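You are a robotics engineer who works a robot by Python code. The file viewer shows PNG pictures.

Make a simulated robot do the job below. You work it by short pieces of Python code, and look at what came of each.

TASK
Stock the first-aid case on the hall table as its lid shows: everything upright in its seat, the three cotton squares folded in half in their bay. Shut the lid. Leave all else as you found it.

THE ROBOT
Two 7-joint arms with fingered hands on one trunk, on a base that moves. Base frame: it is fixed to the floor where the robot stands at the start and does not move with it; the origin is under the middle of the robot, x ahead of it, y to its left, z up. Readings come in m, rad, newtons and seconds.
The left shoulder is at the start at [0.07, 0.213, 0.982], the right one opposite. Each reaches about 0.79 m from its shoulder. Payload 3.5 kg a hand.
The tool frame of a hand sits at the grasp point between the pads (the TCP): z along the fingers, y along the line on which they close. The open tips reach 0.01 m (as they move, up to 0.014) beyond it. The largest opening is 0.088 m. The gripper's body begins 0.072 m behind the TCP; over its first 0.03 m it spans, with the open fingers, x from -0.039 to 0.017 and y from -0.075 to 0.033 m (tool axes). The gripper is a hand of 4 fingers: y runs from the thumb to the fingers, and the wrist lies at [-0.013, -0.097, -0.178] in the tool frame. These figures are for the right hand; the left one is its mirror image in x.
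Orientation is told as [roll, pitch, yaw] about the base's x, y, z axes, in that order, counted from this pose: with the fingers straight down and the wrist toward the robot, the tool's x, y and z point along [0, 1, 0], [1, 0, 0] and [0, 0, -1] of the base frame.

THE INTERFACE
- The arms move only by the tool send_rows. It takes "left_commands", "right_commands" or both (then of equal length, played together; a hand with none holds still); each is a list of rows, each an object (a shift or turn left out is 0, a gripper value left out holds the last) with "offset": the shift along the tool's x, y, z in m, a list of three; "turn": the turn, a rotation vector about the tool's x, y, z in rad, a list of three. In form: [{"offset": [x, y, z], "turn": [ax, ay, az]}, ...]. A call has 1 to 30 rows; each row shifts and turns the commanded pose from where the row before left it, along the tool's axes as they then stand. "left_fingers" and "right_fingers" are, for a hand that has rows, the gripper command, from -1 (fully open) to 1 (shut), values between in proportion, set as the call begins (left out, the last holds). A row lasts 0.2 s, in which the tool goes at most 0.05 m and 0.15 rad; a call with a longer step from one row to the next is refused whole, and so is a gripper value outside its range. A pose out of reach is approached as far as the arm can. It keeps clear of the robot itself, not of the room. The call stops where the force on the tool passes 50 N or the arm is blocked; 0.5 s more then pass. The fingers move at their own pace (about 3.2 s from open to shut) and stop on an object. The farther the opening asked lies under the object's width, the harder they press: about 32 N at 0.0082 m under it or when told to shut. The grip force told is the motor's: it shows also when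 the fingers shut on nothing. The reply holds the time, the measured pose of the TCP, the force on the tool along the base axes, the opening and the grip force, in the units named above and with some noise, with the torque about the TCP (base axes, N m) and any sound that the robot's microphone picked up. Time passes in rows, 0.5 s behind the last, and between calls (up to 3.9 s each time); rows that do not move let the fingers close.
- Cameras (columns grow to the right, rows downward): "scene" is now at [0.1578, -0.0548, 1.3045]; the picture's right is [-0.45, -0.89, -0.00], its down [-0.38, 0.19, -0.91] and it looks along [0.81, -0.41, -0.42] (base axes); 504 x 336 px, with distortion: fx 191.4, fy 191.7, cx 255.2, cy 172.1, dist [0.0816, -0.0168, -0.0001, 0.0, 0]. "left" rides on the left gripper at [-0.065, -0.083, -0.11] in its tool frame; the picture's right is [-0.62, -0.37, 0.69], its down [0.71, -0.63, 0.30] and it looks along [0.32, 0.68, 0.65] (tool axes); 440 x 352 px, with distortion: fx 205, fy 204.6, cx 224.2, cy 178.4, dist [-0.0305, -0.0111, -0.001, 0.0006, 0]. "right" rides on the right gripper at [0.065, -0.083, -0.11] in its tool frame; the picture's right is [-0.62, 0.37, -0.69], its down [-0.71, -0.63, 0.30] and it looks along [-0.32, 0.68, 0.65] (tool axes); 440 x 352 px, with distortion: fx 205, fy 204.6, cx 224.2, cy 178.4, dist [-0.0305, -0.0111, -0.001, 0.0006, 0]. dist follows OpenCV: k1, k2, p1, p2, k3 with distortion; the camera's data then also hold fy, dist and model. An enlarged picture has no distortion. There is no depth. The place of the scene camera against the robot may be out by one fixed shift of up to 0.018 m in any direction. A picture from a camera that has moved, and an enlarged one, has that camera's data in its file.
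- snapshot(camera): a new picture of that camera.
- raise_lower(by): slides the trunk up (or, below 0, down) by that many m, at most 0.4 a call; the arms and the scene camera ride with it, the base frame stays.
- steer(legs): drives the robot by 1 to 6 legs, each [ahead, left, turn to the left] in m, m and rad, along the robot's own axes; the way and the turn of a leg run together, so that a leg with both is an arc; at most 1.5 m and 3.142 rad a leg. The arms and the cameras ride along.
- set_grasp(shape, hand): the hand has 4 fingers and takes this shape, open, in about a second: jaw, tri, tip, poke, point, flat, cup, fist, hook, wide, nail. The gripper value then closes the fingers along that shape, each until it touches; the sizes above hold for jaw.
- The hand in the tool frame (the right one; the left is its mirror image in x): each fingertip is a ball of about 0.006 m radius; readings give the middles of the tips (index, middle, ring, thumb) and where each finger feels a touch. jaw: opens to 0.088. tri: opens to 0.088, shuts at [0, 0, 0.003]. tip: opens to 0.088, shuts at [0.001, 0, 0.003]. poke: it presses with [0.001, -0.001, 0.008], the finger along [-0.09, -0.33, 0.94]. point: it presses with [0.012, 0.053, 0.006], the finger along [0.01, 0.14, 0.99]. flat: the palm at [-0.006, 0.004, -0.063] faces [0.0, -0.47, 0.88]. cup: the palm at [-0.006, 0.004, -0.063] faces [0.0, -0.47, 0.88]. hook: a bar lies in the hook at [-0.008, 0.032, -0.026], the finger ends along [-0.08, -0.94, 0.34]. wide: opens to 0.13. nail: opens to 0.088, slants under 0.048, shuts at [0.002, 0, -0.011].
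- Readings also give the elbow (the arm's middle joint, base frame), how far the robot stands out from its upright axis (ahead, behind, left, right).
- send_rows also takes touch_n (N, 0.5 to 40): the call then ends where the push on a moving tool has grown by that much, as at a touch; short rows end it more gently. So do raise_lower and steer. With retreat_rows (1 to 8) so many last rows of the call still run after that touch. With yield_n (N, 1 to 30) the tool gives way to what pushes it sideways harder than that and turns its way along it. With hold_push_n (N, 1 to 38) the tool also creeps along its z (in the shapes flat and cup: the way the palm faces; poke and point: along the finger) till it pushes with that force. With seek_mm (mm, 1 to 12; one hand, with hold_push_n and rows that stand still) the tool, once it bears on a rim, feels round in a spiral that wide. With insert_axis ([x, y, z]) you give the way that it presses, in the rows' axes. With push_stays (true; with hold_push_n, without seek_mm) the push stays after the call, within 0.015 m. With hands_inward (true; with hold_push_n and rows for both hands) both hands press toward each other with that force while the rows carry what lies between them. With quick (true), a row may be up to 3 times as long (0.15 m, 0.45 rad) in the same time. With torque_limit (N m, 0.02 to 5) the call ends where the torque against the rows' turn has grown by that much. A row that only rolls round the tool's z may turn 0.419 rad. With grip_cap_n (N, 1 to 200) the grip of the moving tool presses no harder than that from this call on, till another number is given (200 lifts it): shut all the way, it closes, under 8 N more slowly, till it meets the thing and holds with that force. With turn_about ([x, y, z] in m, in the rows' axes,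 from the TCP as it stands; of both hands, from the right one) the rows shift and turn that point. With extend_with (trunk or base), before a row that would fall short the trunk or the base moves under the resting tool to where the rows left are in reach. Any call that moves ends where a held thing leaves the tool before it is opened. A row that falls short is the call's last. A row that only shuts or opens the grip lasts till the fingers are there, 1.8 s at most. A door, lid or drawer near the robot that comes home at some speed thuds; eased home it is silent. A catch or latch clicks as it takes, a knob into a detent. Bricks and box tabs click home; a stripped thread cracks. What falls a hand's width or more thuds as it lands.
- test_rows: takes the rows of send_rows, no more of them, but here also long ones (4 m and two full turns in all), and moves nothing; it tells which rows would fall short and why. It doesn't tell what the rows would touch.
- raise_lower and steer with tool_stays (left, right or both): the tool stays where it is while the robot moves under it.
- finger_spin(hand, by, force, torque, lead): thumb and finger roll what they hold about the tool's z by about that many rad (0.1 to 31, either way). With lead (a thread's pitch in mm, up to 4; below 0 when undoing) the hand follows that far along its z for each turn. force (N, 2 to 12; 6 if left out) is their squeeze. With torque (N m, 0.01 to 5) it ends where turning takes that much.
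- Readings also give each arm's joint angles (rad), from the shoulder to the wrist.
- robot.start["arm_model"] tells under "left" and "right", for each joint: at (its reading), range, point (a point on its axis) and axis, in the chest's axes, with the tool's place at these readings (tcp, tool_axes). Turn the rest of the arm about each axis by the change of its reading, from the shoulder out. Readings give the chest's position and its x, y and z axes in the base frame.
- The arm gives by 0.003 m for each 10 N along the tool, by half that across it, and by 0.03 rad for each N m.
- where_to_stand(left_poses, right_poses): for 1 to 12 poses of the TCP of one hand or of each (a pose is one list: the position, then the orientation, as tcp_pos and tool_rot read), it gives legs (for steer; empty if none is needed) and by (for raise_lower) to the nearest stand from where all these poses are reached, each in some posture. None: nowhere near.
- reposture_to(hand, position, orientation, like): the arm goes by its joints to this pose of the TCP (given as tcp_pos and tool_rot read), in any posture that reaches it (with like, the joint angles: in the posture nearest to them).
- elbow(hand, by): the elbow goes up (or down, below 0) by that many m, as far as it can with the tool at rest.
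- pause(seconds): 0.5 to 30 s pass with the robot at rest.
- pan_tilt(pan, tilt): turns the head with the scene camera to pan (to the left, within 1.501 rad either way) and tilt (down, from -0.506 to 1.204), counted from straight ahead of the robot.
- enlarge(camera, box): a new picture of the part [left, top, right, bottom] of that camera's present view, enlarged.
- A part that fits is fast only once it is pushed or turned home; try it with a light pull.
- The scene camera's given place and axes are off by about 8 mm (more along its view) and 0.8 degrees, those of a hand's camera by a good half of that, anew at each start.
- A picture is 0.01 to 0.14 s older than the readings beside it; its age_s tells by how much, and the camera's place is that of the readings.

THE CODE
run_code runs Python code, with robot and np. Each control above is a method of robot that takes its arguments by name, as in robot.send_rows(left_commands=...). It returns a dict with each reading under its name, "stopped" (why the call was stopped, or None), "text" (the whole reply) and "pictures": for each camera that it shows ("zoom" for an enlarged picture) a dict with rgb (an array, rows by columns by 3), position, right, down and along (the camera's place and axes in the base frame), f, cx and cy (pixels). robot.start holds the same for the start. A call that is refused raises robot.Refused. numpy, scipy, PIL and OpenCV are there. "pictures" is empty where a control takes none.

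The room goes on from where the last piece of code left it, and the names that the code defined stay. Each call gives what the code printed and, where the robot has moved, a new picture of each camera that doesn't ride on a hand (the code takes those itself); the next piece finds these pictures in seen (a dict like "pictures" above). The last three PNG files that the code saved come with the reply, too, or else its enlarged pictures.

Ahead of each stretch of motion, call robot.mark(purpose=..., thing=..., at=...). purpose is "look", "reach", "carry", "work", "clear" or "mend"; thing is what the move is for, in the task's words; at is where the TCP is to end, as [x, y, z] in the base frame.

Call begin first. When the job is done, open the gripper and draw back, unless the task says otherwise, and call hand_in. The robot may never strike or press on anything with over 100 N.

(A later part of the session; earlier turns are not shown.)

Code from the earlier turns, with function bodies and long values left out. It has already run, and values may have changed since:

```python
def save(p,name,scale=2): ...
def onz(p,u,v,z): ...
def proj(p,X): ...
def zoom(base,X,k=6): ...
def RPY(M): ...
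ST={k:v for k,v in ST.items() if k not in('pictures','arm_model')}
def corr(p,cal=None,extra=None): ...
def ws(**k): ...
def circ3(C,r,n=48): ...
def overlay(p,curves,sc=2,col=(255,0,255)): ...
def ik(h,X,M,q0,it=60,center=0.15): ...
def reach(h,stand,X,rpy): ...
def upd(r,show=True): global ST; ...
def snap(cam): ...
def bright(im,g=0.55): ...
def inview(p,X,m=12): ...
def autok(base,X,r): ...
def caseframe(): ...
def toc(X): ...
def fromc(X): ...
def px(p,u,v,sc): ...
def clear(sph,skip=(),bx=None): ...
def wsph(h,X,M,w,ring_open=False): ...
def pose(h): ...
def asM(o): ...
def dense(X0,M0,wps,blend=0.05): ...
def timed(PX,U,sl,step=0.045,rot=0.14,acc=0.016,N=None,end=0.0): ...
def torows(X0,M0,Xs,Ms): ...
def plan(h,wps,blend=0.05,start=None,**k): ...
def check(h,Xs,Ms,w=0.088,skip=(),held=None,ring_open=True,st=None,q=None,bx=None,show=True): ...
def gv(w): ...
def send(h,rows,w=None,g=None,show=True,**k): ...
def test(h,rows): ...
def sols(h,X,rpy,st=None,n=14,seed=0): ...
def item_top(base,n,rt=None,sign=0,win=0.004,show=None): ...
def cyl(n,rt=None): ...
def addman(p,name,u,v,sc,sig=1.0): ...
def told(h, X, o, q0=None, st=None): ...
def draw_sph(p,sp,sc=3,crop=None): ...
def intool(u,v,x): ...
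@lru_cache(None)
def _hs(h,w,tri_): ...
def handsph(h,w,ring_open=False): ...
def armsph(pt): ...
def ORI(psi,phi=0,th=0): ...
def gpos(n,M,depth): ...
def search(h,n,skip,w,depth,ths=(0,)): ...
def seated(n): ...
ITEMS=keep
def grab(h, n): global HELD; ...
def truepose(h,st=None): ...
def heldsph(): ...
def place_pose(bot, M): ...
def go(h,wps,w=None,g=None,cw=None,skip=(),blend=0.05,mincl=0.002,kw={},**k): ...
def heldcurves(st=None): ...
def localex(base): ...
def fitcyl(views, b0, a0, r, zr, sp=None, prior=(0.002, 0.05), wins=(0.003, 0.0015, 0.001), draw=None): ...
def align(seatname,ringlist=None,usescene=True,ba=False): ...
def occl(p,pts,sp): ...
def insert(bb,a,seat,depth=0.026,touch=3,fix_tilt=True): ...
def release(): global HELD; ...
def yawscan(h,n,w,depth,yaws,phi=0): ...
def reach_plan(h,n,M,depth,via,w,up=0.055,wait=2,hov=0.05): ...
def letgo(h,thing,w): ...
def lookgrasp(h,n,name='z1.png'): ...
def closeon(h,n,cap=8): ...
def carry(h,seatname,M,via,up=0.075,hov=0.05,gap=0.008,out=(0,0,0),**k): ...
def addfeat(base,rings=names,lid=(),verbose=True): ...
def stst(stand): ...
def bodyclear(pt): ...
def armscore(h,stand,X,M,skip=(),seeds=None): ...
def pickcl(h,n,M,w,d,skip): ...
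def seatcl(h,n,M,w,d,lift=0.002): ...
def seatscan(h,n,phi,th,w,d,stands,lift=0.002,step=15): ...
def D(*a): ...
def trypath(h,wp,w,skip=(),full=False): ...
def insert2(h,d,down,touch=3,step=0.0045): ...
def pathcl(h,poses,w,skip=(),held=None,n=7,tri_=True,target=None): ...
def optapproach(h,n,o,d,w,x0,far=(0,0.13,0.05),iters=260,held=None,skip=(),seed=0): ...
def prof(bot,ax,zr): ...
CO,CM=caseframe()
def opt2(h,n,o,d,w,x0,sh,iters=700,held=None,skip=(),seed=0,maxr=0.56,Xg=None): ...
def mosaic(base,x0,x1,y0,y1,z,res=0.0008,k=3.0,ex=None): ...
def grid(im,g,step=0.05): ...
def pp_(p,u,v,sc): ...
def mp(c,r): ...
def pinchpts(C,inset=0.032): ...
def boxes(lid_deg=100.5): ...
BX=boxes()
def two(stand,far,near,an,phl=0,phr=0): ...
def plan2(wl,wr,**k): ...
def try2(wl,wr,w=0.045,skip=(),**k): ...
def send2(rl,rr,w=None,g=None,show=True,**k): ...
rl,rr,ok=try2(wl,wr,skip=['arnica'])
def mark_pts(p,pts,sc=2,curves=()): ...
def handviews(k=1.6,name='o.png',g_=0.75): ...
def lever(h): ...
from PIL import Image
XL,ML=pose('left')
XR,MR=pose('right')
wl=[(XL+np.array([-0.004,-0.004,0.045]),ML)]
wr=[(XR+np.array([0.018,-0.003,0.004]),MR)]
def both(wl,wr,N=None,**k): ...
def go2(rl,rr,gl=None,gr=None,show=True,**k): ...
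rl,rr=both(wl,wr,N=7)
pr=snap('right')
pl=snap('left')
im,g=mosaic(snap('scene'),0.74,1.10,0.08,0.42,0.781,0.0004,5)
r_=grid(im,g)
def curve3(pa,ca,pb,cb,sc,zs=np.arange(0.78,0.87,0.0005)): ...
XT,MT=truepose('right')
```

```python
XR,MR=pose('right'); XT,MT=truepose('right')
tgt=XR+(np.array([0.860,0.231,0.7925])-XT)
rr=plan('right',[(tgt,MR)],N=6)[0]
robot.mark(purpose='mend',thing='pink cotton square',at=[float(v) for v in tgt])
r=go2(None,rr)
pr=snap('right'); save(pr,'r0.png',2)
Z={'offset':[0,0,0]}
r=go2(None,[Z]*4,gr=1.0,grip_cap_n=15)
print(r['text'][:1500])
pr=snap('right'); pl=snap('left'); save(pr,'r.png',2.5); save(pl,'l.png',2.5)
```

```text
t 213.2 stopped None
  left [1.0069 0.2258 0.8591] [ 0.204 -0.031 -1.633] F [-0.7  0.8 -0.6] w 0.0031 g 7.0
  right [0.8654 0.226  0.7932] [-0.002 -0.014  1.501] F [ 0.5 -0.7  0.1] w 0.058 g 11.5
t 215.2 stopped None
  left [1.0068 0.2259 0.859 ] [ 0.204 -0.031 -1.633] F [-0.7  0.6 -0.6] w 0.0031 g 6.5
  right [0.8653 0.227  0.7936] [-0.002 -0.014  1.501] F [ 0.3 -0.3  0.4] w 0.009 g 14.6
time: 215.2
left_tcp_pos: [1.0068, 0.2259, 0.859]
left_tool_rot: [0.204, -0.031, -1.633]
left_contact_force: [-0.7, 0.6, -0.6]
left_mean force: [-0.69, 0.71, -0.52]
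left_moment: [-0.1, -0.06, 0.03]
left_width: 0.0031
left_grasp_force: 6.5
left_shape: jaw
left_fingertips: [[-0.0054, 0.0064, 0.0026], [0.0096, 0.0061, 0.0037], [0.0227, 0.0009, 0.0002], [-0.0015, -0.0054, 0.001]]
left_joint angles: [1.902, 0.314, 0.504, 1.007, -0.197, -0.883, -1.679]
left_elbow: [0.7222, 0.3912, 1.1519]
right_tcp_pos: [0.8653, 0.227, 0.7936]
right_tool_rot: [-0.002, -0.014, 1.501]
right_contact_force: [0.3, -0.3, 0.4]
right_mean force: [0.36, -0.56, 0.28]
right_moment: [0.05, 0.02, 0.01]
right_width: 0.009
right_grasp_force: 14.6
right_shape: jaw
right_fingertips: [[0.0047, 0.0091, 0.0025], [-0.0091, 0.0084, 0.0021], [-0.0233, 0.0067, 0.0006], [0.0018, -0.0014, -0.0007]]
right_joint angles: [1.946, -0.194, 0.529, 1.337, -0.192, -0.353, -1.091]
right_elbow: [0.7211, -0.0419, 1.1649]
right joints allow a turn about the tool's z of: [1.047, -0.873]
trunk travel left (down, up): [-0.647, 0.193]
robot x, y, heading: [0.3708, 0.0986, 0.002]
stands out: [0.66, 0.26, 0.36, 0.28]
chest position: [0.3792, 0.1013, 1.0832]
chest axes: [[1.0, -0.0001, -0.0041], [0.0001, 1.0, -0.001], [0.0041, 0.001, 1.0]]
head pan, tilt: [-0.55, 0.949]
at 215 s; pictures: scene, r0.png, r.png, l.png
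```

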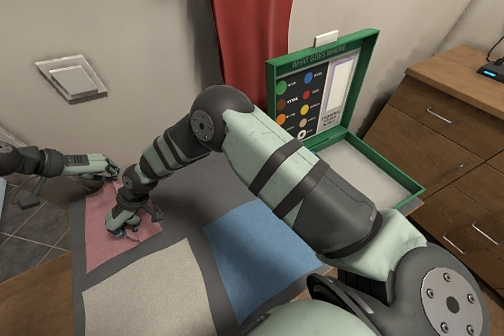

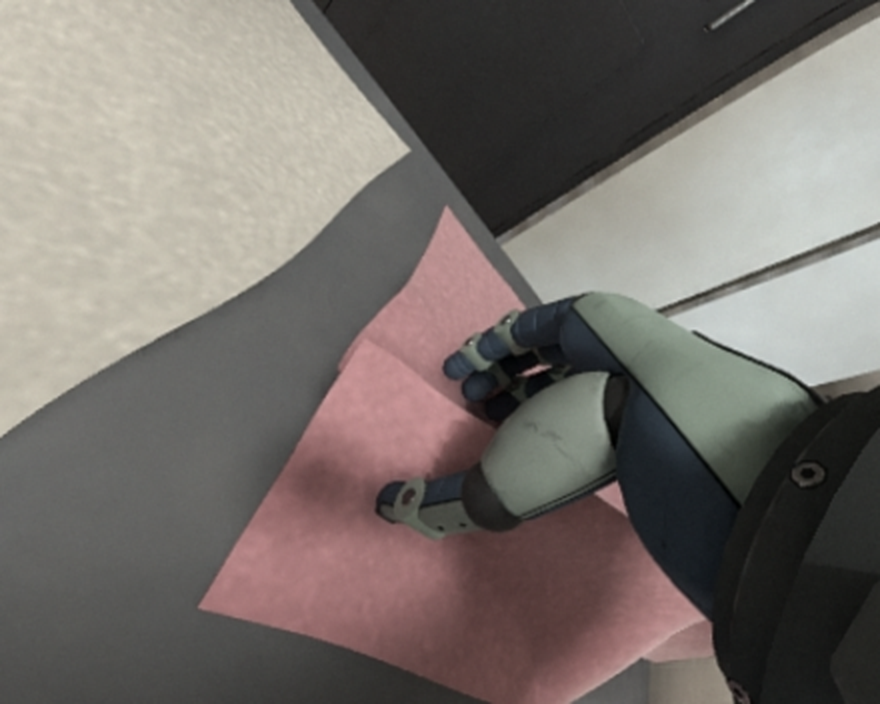

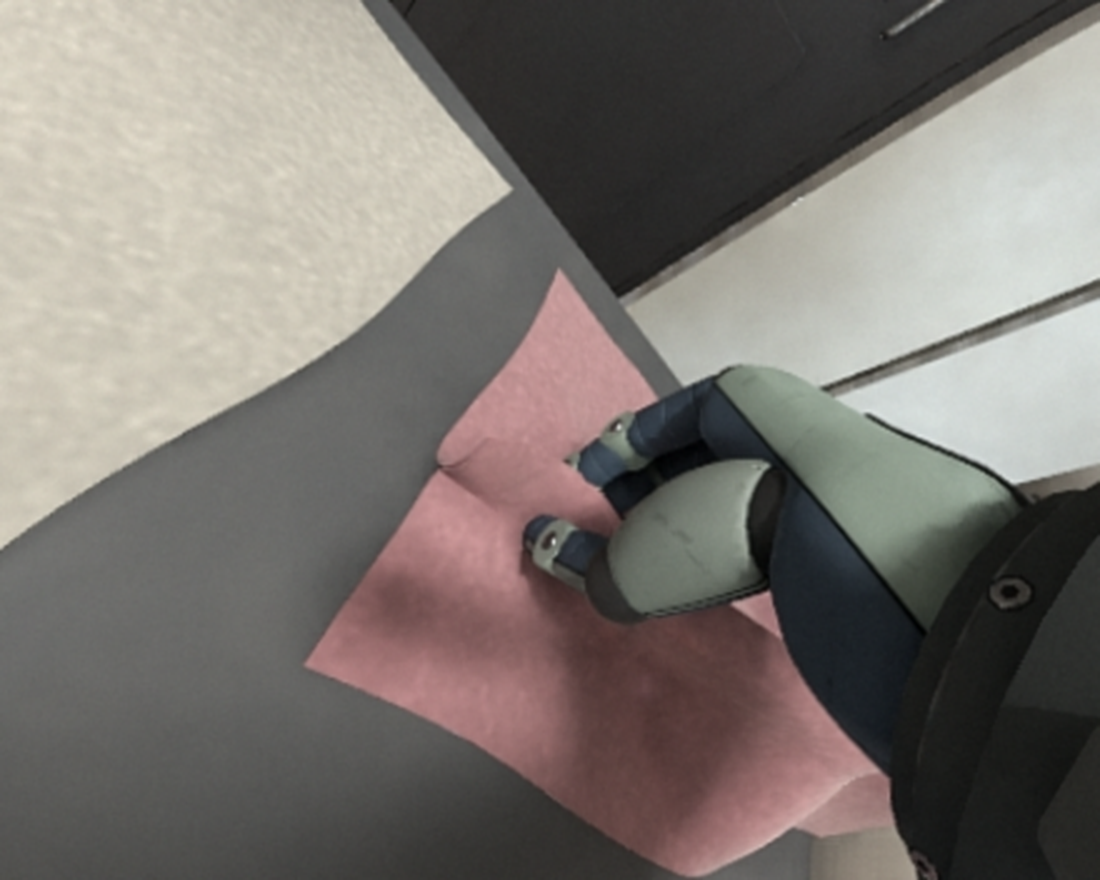

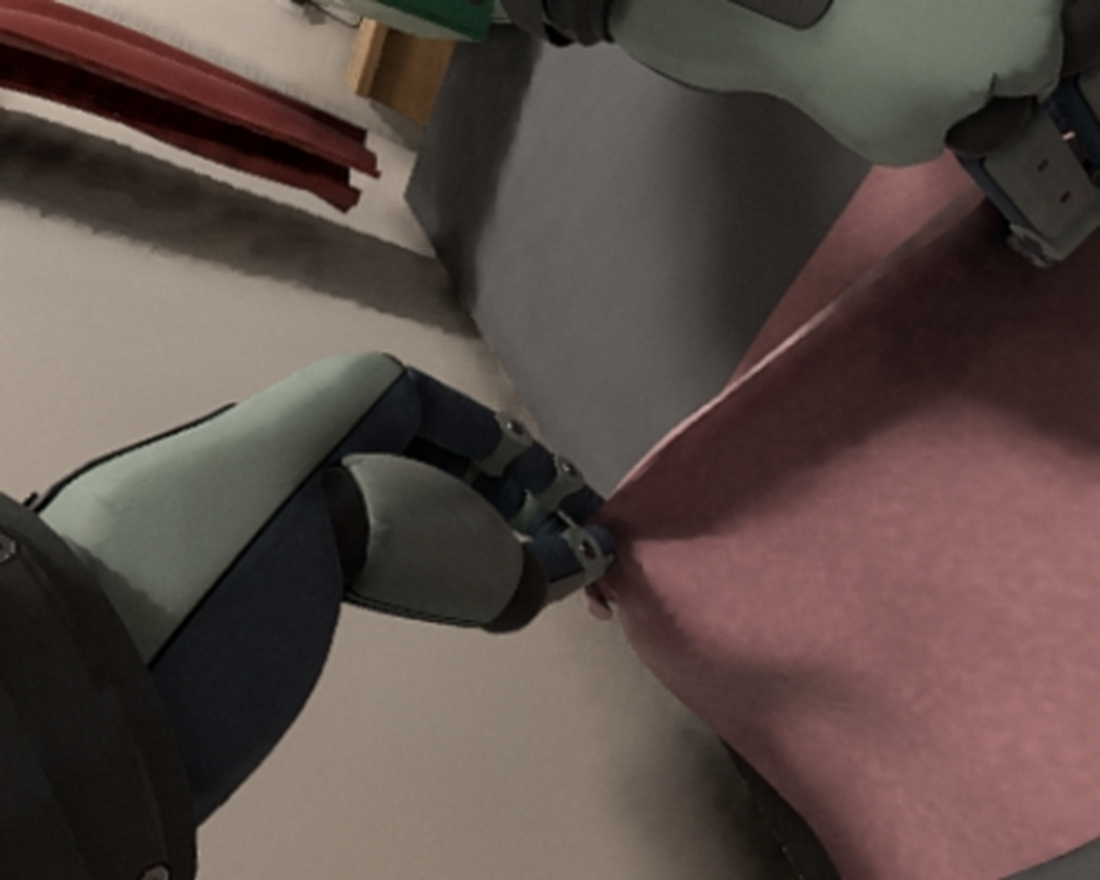

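```python
import time
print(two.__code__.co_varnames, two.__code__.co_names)
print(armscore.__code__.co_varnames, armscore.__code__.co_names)
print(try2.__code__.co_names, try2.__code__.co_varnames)
t0=time.time()
for stand in [(0.2,-0.45,0,0.1),(0.16,-0.45,0,0.1),(0.2,-0.38,0,0.1)]:
    for cy,cz in [(-0.23,0.2),(-0.23,0.08),(-0.11,-0.005)]:
        far=fromc([0.082,cy,cz]); near=fromc([-0.082,cy,cz])
        for phl in (12,4):
            print(stand,cy,cz,phl, two(stand,far,near,-1.5,phl,0))
print(time.time()-t0)
```

```text
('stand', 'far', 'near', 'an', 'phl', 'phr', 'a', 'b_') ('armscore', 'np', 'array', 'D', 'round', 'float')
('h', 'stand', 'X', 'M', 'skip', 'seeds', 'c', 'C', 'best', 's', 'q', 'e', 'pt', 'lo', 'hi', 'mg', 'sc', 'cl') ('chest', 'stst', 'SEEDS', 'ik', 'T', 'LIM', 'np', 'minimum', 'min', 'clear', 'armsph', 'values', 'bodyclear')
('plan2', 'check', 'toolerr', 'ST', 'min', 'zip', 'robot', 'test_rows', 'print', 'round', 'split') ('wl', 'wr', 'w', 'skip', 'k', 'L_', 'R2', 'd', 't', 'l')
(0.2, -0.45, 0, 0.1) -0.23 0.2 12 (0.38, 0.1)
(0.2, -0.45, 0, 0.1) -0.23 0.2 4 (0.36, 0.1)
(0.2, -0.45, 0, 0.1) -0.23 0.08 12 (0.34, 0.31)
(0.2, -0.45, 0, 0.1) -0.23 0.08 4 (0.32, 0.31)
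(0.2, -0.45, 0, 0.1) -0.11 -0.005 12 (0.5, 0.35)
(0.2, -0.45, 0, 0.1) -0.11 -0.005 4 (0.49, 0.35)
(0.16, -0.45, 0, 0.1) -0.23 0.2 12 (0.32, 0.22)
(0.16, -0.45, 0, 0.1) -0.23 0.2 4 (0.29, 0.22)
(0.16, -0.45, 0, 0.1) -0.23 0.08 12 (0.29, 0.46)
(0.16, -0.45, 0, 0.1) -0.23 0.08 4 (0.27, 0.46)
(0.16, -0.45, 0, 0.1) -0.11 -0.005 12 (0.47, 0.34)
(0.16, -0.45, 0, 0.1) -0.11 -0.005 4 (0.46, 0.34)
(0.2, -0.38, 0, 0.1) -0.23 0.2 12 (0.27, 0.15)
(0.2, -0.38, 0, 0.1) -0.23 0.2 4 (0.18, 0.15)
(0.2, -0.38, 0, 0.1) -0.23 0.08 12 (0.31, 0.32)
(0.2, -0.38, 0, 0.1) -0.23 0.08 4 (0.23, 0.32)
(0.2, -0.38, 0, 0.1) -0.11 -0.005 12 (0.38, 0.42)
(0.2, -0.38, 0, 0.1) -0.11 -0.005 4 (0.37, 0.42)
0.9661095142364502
at 215 s; pictures: none, as the robot has not moved
```

```python
for stand in [(0.2,-0.45,0,0.2),(0.16,-0.45,0,0.2),(0.2,-0.45,0,0.16),(0.16,-0.45,0,0.15),(0.16,-0.42,0,0.15),(0.13,-0.45,0,0.1),(0.18,-0.48,0,0.17)]:
    o=[]
    for cy,cz in [(-0.08,0.22),(-0.23,0.2),(-0.23,0.08),(-0.11,-0.005)]:
        far=fromc([0.082,cy,cz]); near=fromc([-0.082,cy,cz])
        o.append(two(stand,far,near,-1.5,12,0))
    print(stand,o)
print(two((0.371,0.099,0,0.1),[0.93,0.15,1.0],[0.767,0.155,1.0],-1.5,12,0),two((0.371,0.099,0,0.1),[0.93,0.1,0.97],[0.767,0.105,0.97],-1.5,12,0))
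```

```text
(0.2, -0.45, 0, 0.2) [(0.62, 0.36), (0.35, 0.31), (0.28, 0.4), (0.43, 0.31)]
(0.16, -0.45, 0, 0.2) [(0.58, 0.35), (0.3, 0.42), (0.41, 0.46), (0.41, 0.3)]
(0.2, -0.45, 0, 0.16) [(0.56, 0.31), (0.37, 0.24), (0.3, 0.35), (0.45, 0.33)]
(0.16, -0.45, 0, 0.15) [(0.6, 0.36), (0.32, 0.29), (0.27, 0.47), (0.44, 0.32)]
(0.16, -0.42, 0, 0.15) [(0.55, 0.34), (0.32, 0.29), (0.33, 0.49), (0.39, 0.36)]
(0.13, -0.45, 0, 0.1) [(0.57, 0.37), (0.27, 0.28), (0.25, 0.47), (0.45, 0.33)]
(0.18, -0.48, 0, 0.17) [(0.62, 0.33), (0.4, 0.3), (0.34, 0.44), (0.49, 0.28)]
(0.58, 0.27) (0.52, 0.28)
at 215 s; pictures: none, as the robot has not moved
```

```python
from scipy.spatial.transform import Rotation as Rot_, Slerp as Slerp_
from scipy.interpolate import PchipInterpolator
def pairpath(keys,step=0.022,N=None,ease=0.25,rstep=0.1):
    """keys: list of (XL,ML,XR,MR) told poses; start is the present pose. One common parameter for both hands."""
    XL,ML=pose('left'); XR,MR=pose('right')
    K=[(XL,ML,XR,MR)]+list(keys)
    d=[0]
    for a,b in zip(K[:-1],K[1:]):
        ang=max(np.linalg.norm(Rot_.from_matrix(a[i].T@b[i]).as_rotvec()) for i in (1,3))
        d.append(d[-1]+max(np.linalg.norm(a[0]-b[0]),np.linalg.norm(a[2]-b[2]),ang*step/rstep,1e-4))
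    d=np.array(d)
    if N is None: N=max(3,int(np.ceil(d[-1]/step/(1-ease))))
    t=(np.arange(N)+.5)/N; v=np.minimum(1,np.minimum(t,1-t)/max(ease,1e-6)); s=np.cumsum(v); s=s/s[-1]*d[-1]; s=np.minimum(s,d[-1])
    out=[]
    for i in (0,2):
        Xs=PchipInterpolator(d,np.array([k[i] for k in K]))(s)
        Ms=Slerp_(d,Rot_.from_matrix(np.array([k[i+1] for k in K])))(s).as_matrix()
        rows=[];X0,M0=K[0][i],K[0][i+1]
        for X,M in zip(Xs,Ms):
            rows.append({'offset':[float(x) for x in M0.T@(X-X0)],'turn':[float(x) for x in Rot_.from_matrix(M0.T@M).as_rotvec()]}); X0,M0=X,M
        out.append((rows,Xs,Ms))
    return out
def pairtest(P,w=0.01,skip=(),chk=True):
    (rl,XsL,MsL),(rr,XsR,MsR)=P
    print('rows',len(rl),'spacing',np.round(np.linalg.norm(XsL-XsR,axis=1)[[0,len(rl)//4,len(rl)//2,3*len(rl)//4,-1]],4),'max step',round(max(np.linalg.norm(r['offset']) for r in rl+rr),3))
    t=robot.test_rows(left_commands=rl,right_commands=rr)['text']; print([l for l in t.split('\n') if 'fingertips' not in l])
    if chk:
        for h,Xs,Ms in (('left',XsL,MsL),('right',XsR,MsR)): check(h,Xs,Ms,w=w,skip=skip)
    return rl,rr
XL,ML=pose('left'); XR,MR=pose('right')
eL=truepose('left')[0]-XL; eR=truepose('right')[0]-XR; print(eL,eR, np.linalg.norm(XL+eL-XR-eR))
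def pk(mid,pitch_deg,an=-1.5,L=0.163):
    a=np.radians(an); p=np.radians(pitch_deg); u=np.array([np.cos(a)*np.cos(p),np.sin(a)*np.cos(p),np.sin(p)])
    return np.array(mid)+u*L/2, np.array(mid)-u*L/2
keys=[]
for mid,p in [((0.930,0.227,0.872),8),((0.922,0.215,0.93),0),((0.884,0.16,1.03),0)]:
    f,n=pk(mid,p); keys.append((f-eL,D(-91.5,12),n-eR,D(88.5,0)))
print(np.round(RPY(D(-91.5,12)),3))
P=pairpath(keys,step=0.02); rl,rr=pairtest(P)
```

```text
[0.0015 0.0002 0.0024] [-0.0055  0.0046 -0.0008] 0.16363053026040392
[ 0.209  0.    -1.597]
rows 18 spacing [0.1557 0.1548 0.1563 0.1566 0.156 ] max step 0.02
['every row is in reach']
18 rows; ik err 0.0 q [ 2.33  0.23  0.54  1.24 -0.12 -0.92 -1.4 ] elbow [0.68 0.37 1.26] [('frame', 22, 1), ('wall', 37, 5), ('switch', 37, 10), ('table', 70, 0), ('towel', 269, 17), ('lidP', 351, 17)]
18 rows; ik err 0.0 q [ 2.36  0.3   1.08  1.71  0.41 -0.66 -1.23] elbow [ 0.66 -0.17  1.28] [('table', 7, 0), ('switch', 149, 4), ('wall', 159, 0), ('frame', 161, 0), ('lidT', 174, 3), ('lidL', 174, 3)]
at 215 s; pictures: scene
```

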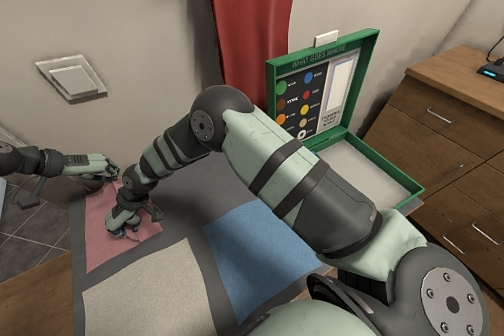

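```python
robot.mark(purpose='carry',thing='pink cotton square',at=[float(v) for v in keys[-1][2]])
r=go2(rl,rr)
pr=snap('right'); pl=snap('left'); ps=snap('scene'); save(pr,'r.png',2.2); save(pl,'l.png',2.2); save(ps,'s.png',2.5)
```

```text
t 219.4 stopped None
  left [0.964  0.1572 1.0278] [ 0.211  0.002 -1.593] F [-1.6  0.5  0.2] w 0.0031 g 7.1
  right [0.8082 0.1574 1.0307] [0.004 0.    1.546] F [ 1.  -0.1 -0.1] w 0.0037 g 15.1
at 220 s; pictures: scene, r.png, l.png, s.png
```

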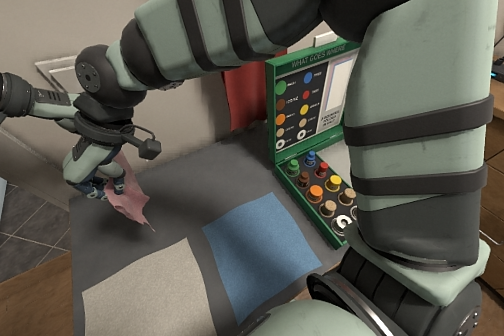

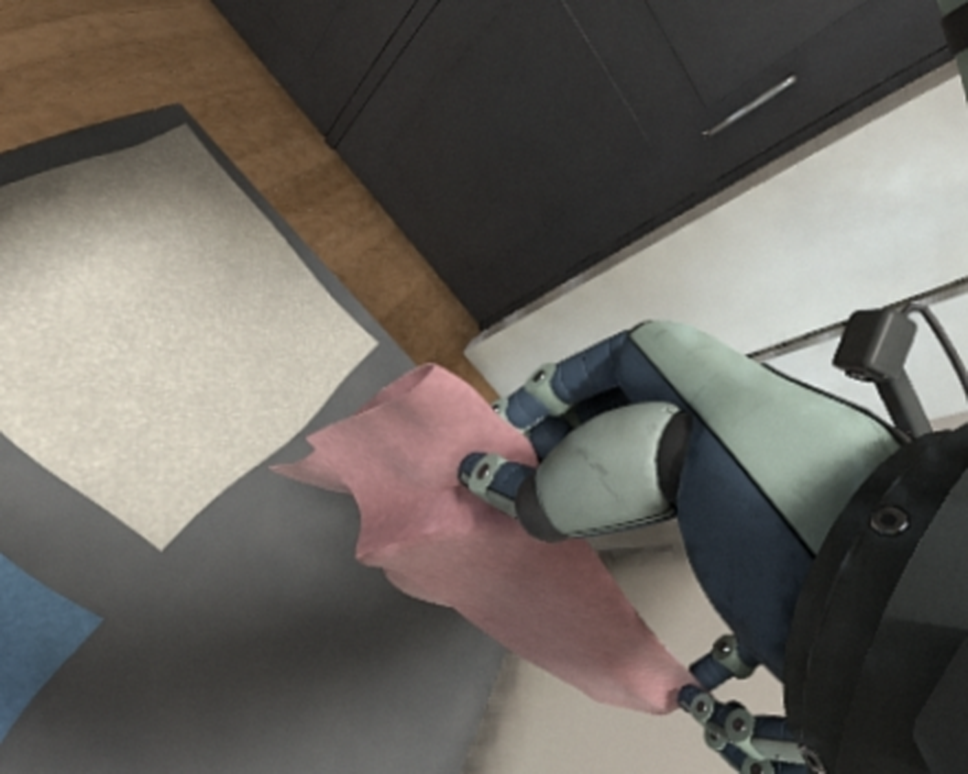

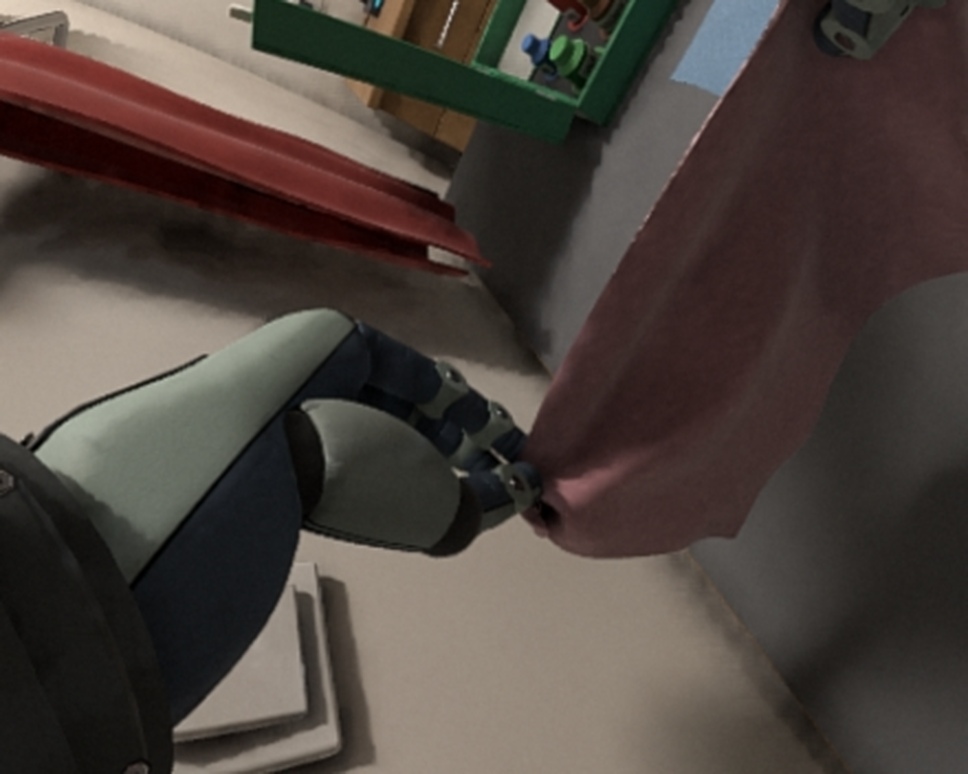

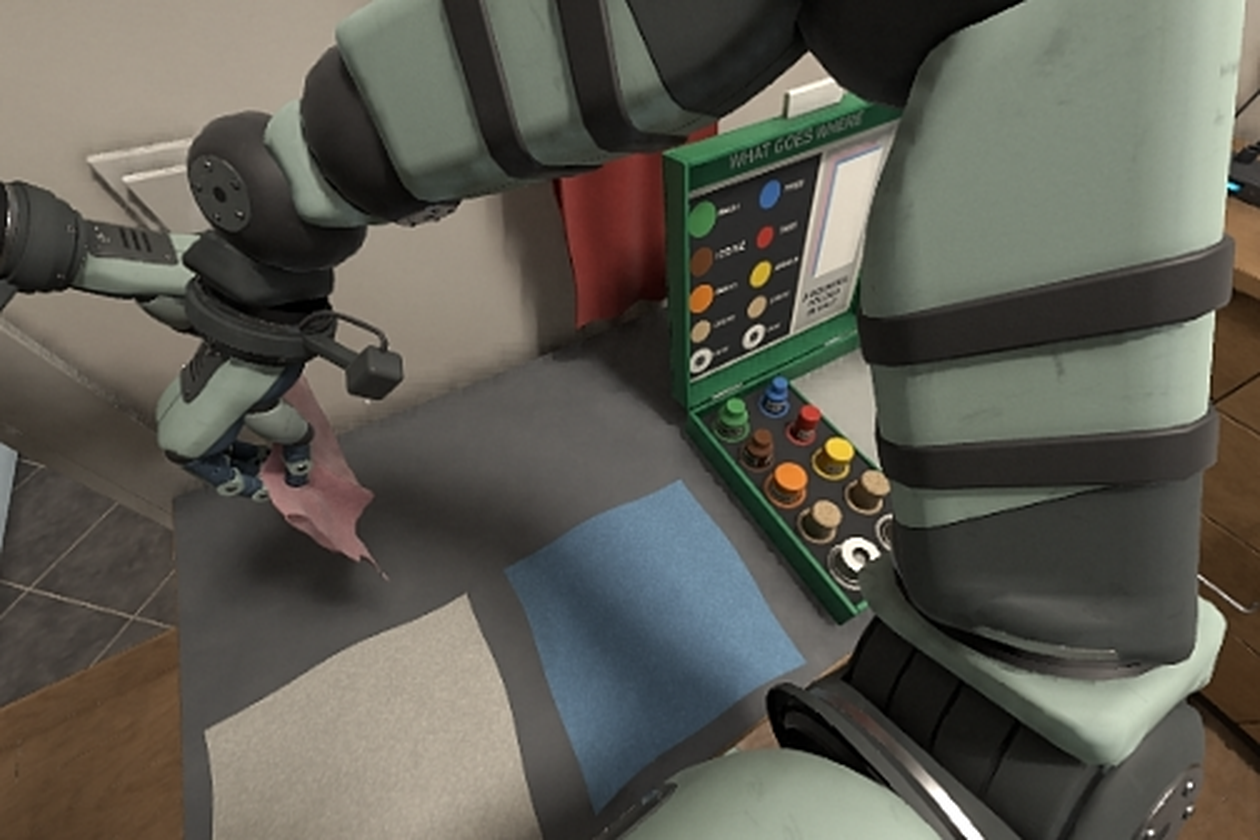

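```python
import cv2
def planeview(p,O,U,V,ur,vr,res=0.0005):
    us=np.arange(ur[0],ur[1],res); vs=np.arange(vr[1],vr[0],-res)
    G=np.array(O)[None,None]+us[None,:,None]*np.array(U)+vs[:,None,None]*np.array(V)
    q=np.array(proj(p,G.reshape(-1,3)))
    q=q.reshape(len(vs),len(us),-1)[...,:2].astype(np.float32)
    c=corr(p) if 'corrected' not in p else p
    im=cv2.remap(p['rgb'],q[...,0],q[...,1],cv2.INTER_CUBIC)
    im=np.ascontiguousarray(im)
    for u in np.arange(np.ceil(ur[0]/0.05)*0.05,ur[1],0.05):
        x=int((u-ur[0])/res); cv2.line(im,(x,0),(x,im.shape[0]),(255,255,0),1); cv2.putText(im,'%.2f'%u,(x+2,12),0,0.4,(255,255,0),1)
    for v in np.arange(np.ceil(vr[0]/0.05)*0.05,vr[1],0.05):
        y=int((vr[1]-v)/res); cv2.line(im,(0,y),(im.shape[1],y),(255,255,0),1); cv2.putText(im,'%.2f'%v,(2,y-2),0,0.4,(255,255,0),1)
    return im
def hangviews(pl,pr,name='h.png'):
    a=truepose('left')[0]; b=truepose('right')[0]; m=(a+b)/2; U=(a-b); U[2]=0; U/=np.linalg.norm(U)
    ims=[planeview(p,m,U,[0,0,1],(-0.16,0.16),(-0.22,0.04)) for p in (pl,pr)]
    Image.fromarray(bright(np.hstack(ims),0.8)).save(name)
hangviews(pl,pr)
z=zoom(ps,np.array([0.83,0.16,0.97]),4); save(z,'z.png',2)
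```

```text
at 220 s; pictures: h.png, z.png
```

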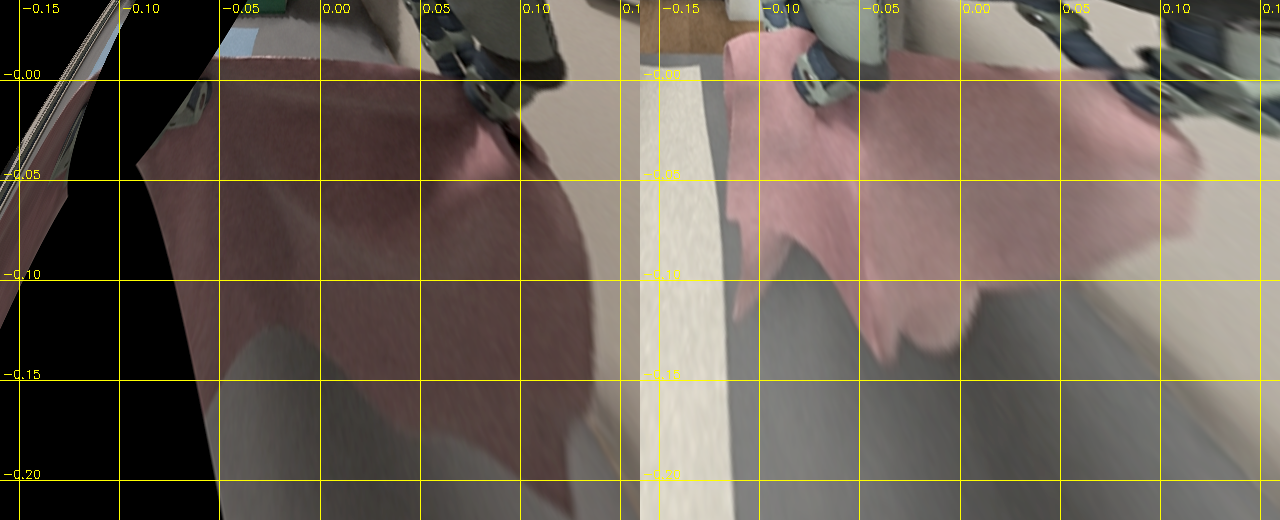

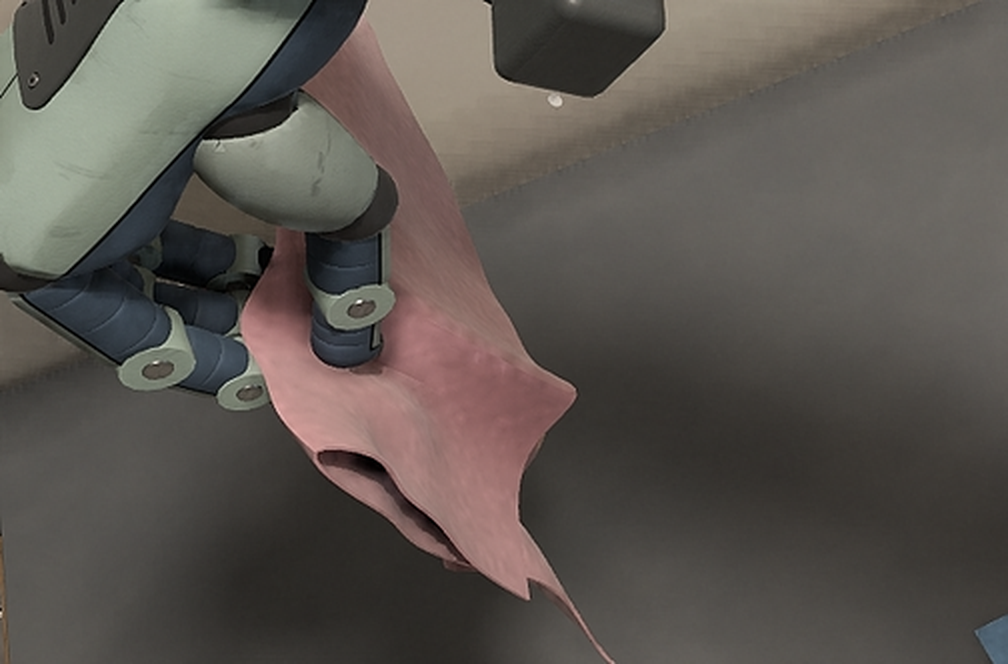

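```python
robot.mark(purpose='carry',thing='pink cotton square',at=[0.575,-0.42,1.03])
r=robot.steer(legs=[[-0.231,-0.25,0],[0,-0.33,0]]); upd(r,False)
print(r['stopped'],r['robot x, y, heading'],r['left_tcp_pos'],r['right_tcp_pos'],r['left_width'],r['left_grasp_force'],r['right_width'],r['right_grasp_force'])
r=robot.pan_tilt(pan=0.1,tilt=0.95); upd(r,False)
pr=snap('right'); pl=snap('left'); ps=snap('scene'); save(pr,'r.png',2.2); save(pl,'l.png',2.2); save(ps,'s.png',2.5)
```

```text
None [0.1435, -0.4823, 0.003] [0.7315, -0.4247, 1.028] [0.5757, -0.4246, 1.031] 0.0031 7.2 0.0037 15.2
at 227 s; pictures: scene, r.png, l.png, s.png
```

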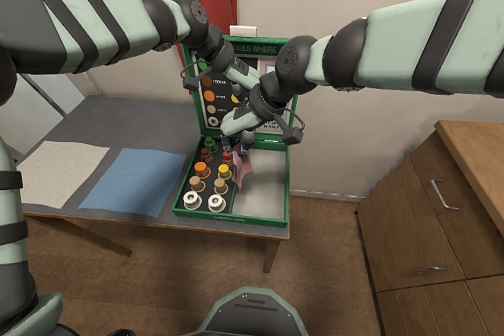

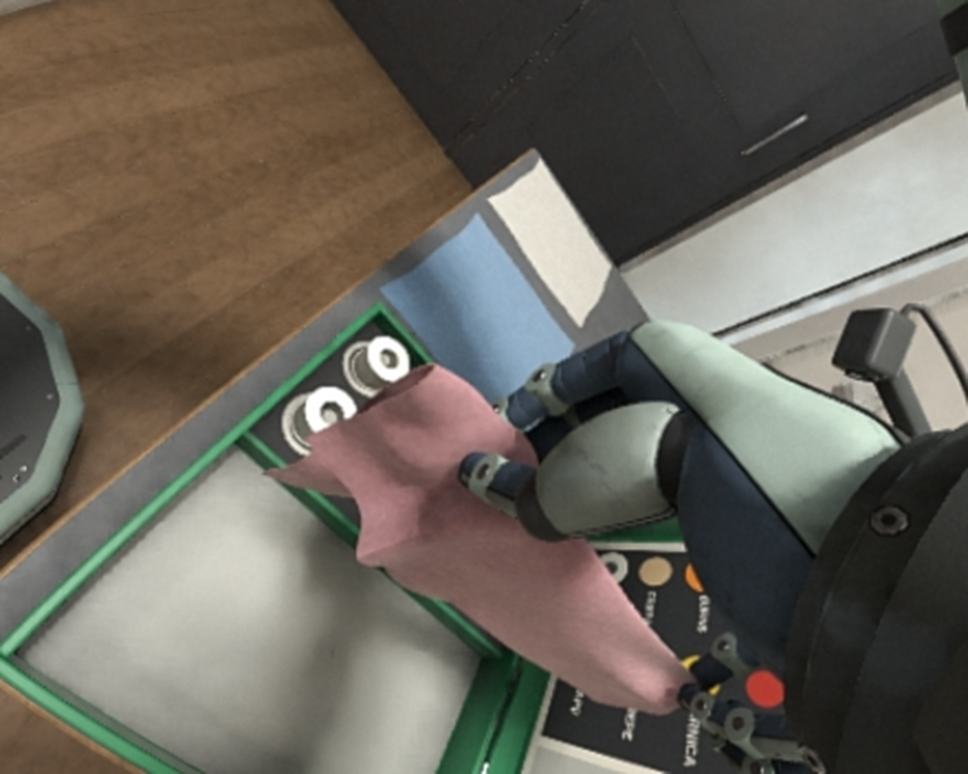

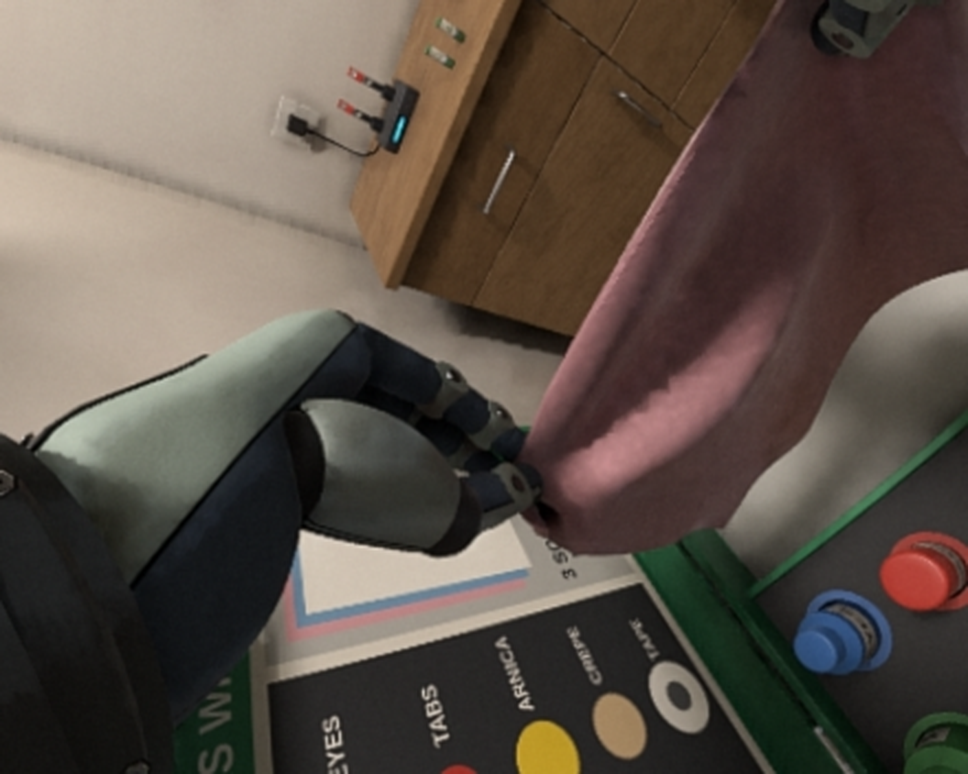

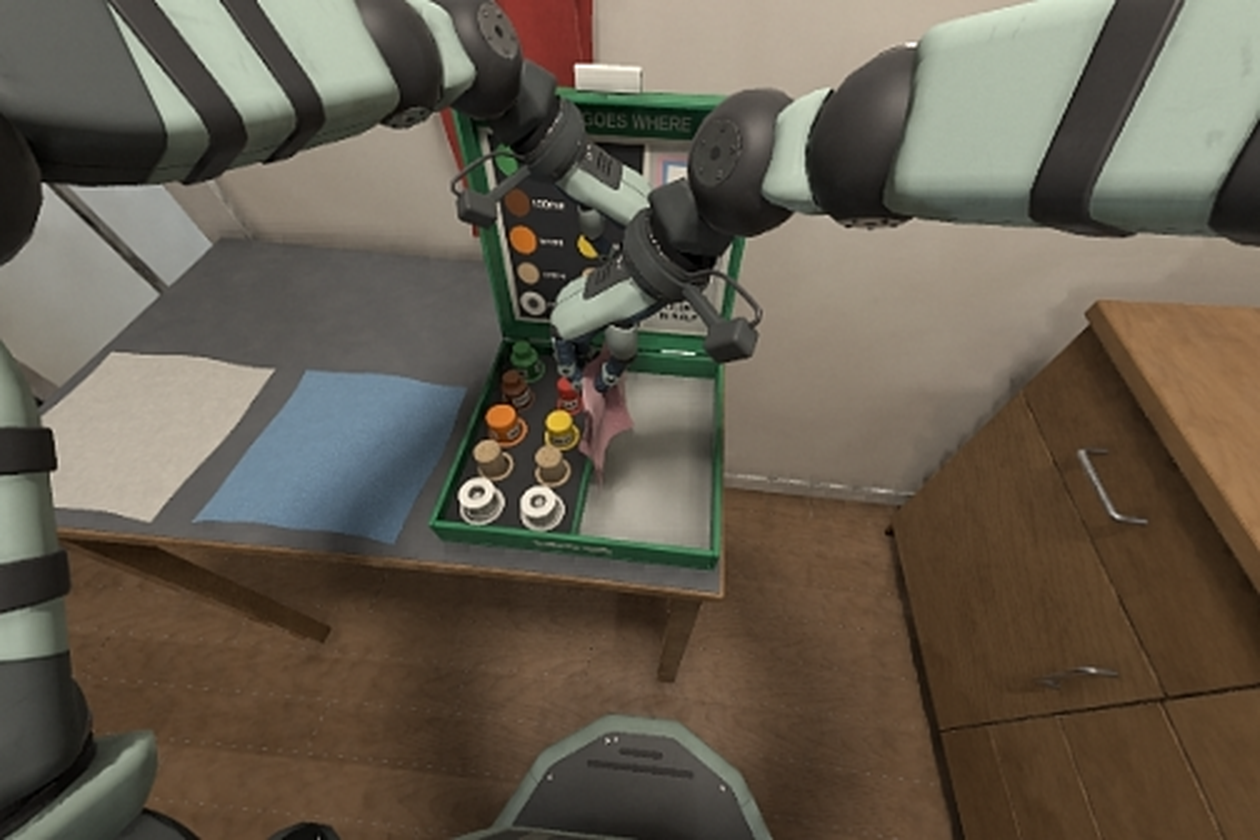

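```python
def rectc(x0,x1,y0,y1,z,n=20):
    c=[(x0,y0),(x1,y0),(x1,y1),(x0,y1),(x0,y0)]; P=[]
    for a,b in zip(c[:-1],c[1:]):
        for t in np.linspace(0,1,n): P.append(fromc([a[0]+(b[0]-a[0])*t,a[1]+(b[1]-a[1])*t,z]))
    return np.array(P)
CUR=[rectc(-0.145,0.145,-0.243,0.078,0.020),rectc(-0.145,0.145,-0.243,-0.083,-0.022)]
z=zoom(ps,fromc([0,-0.12,0]),2.6)
o=overlay(z,CUR,2); (o if hasattr(o,'save') else Image.fromarray(o)).save('o1.png')
o=overlay(pr,CUR,2); (o if hasattr(o,'save') else Image.fromarray(o)).save('o2.png')
print(toc(truepose('left')[0]),toc(truepose('right')[0]))
print([ (k,np.round(v[0],3) if hasattr(v,'__len__') else v) for k,v in (BX.items() if isinstance(BX,dict) else [])][:30])
print(type(BX),type(ITEMS))
```

```text
[ 0.0741 -0.1155  0.2215] [-0.0862 -0.1172  0.2195]
[('table', array([ 0.769, -0.08 ,  0.749])), ('wall', array([1.185, 0.   , 1.25 ])), ('towel', array([ 1.018, -0.215,  1.15 ])), ('cF', array([ 0.511, -0.385,  0.804])), ('cB', array([ 0.807, -0.393,  0.804])), ('cL', array([ 0.664, -0.225,  0.804])), ('cR', array([ 0.655, -0.552,  0.804])), ('foam', array([ 0.661, -0.309,  0.794])), ('floor', array([ 0.657, -0.469,  0.783])), ('lidP', array([ 0.87 , -0.394,  0.973])), ('lidL', array([ 0.861, -0.231,  0.976])), ('lidR', array([ 0.852, -0.558,  0.976])), ('lidT', array([ 0.883, -0.395,  1.122])), ('lidB', array([ 0.829, -0.393,  0.83 ])), ('lidH', array([ 0.891, -0.396,  1.135])), ('towel2', array([ 1.011, -0.288,  1.15 ])), ('switch', array([1.068, 0.145, 1.095])), ('frame', array([1.066, 0.382, 1.   ]))]
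<class 'dict'> <class 'dict'>
at 227 s; pictures: o1.png, o2.png
```

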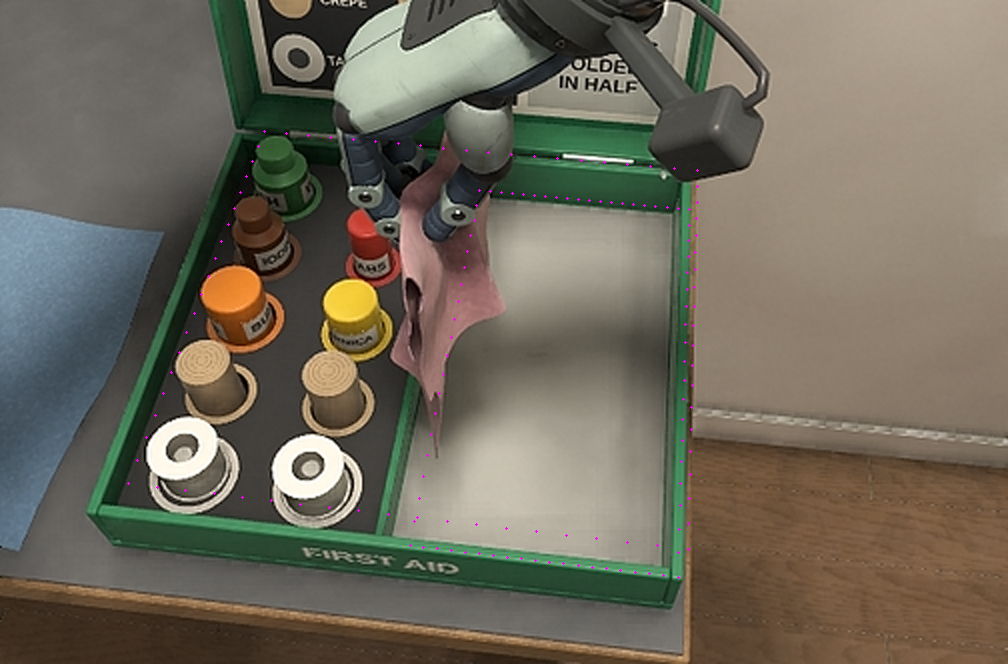

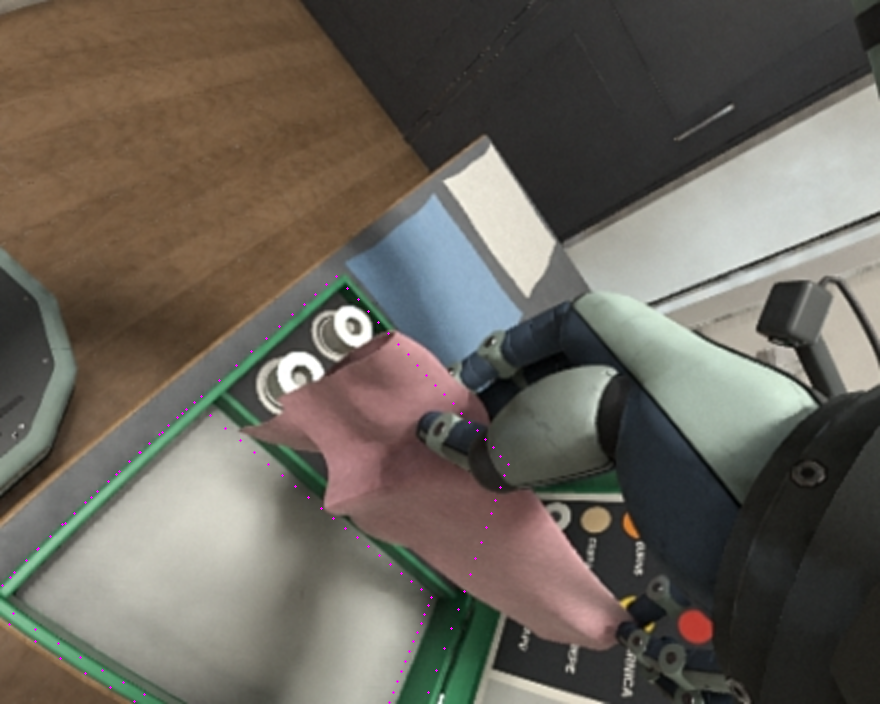

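```python
def baykey(cy,cz,xl,xr,phl=12,phr=0,thl=0,thr=0,yl=0,yr=0):
    a=told('left',fromc([xl,cy+yl,cz]),D(-91.5,phl,thl)); b=told('right',fromc([xr,cy+yr,cz]),D(88.5,phr,thr))
    return (a[0],a[1],b[0],b[1])
k=baykey(-0.2,0.2,0.077,-0.084); print([np.shape(x) for x in k], k[0],k[2])
keys=[baykey(cy,cz,0.077,-0.084) for cy,cz in [(-0.20,0.205),(-0.268,0.162),(-0.262,0.125),(-0.20,0.07),(-0.130,0.010)]]
P=pairpath(keys,step=0.018); rl,rr=pairtest(P)
for th in (0,10,20):
    k=baykey(-0.108,-0.006,0.077,-0.084,thl=-th,thr=th)
    print(th,np.round(k[1][:,2],2),np.round(k[3][:,2],2))
    for h,X,M in (('left',k[0],k[1]),('right',k[2],k[3])):
        c=clear(wsph(h,X,M,0.025,True)); print('  ',h,sorted([(round(v*1000),n) for n,v in c.items()])[:5])
```

```text
[(3,), (3, 3), (3,), (3, 3)] [ 0.7323 -0.5082  1.0065] [ 0.5751 -0.507   1.0104]
rows 29 spacing [0.1559 0.1571 0.1574 0.1557 0.1548] max step 0.021
['every row is in reach']
29 rows; ik err 0.0 q [ 1.9   0.22  0.59  1.25 -0.04 -0.57 -1.68] elbow [ 0.5  -0.22  1.16] [('floor', 19, 28), ('table', 27, 28), ('foam', 27, 28), ('tabs', 46, 28), ('cR', 48, 19), ('cB', 51, 28)]
29 rows; ik err 0.0 q [ 1.93  0.28  0.91  1.78  0.3  -0.23 -1.49] elbow [ 0.49 -0.75  1.17] [('floor', 23, 28), ('table', 31, 28), ('foam', 31, 28), ('crepe2', 45, 28), ('tape2', 46, 28), ('cR', 49, 20)]
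0 [ 0.2  -0.   -0.98] [ 0. -0. -1.]
   left [(-4, 'foam'), (3, 'floor'), (11, 'table'), (20, 'tabs'), (38, 'eyes')]
   right [(0, 'foam'), (7, 'floor'), (15, 'table'), (20, 'crepe2'), (21, 'tape2')]
10 [ 0.19 -0.18 -0.96] [-0.   -0.18 -0.98]
   left [(-8, 'foam'), (1, 'floor'), (9, 'table'), (10, 'tabs'), (29, 'arnica')]
   right [(-4, 'foam'), (5, 'floor'), (13, 'table'), (14, 'crepe2'), (15, 'tape2')]
20 [ 0.18 -0.35 -0.92] [-0.01 -0.34 -0.94]
   left [(-9, 'foam'), (-2, 'floor'), (-1, 'tabs'), (5, 'burns'), (6, 'table')]
   right [(-6, 'foam'), (3, 'floor'), (5, 'crepe2'), (10, 'tape2'), (11, 'table')]
at 227 s; pictures: scene
```

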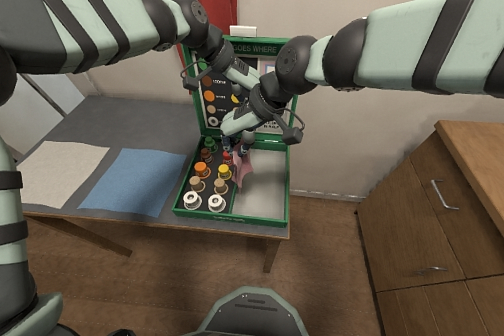

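```python
robot.mark(purpose='carry',thing='pink cotton square',at=[float(v) for v in keys[-1][2]])
r=go2(rl,rr)
def bayviews(zc=-0.018,name='b.png'):
    global pr,pl,ps
    pr=snap('right'); pl=snap('left'); ps=snap('scene')
    z=zoom(ps,fromc([0,-0.16,0]),3.2); save(z,'z.png',2)
    O=fromc([0,0,zc]); U=-CM[:,1]; V=CM[:,0]
    ims=[planeview(p,O,U,V,(0.05,0.28),(-0.17,0.17),0.0005) for p in (pl,z,pr)]
    Image.fromarray(bright(np.hstack(ims),0.85)).save(name)
    Image.fromarray(np.hstack([cv2.resize(p['rgb'],None,fx=1.7,fy=1.7,interpolation=cv2.INTER_CUBIC) for p in (pl,pr)])).save('o.png')
bayviews()
print(toc(truepose('left')[0]),toc(truepose('right')[0]))
```

```text
t 234.1 stopped None
  left [ 0.7329 -0.4372  0.8163] [ 0.209  0.002 -1.597] F [-1.8  0.3  0.1] w 0.0031 g 6.2
  right [ 0.5783 -0.4363  0.8195] [-0.005  0.004  1.53 ] F [ 1.7 -0.5 -0.1] w 0.0037 g 15.0
[ 0.0766 -0.129   0.0096] [-0.0843 -0.1288  0.0099]
at 234 s; pictures: scene, z.png, b.png, o.png
```

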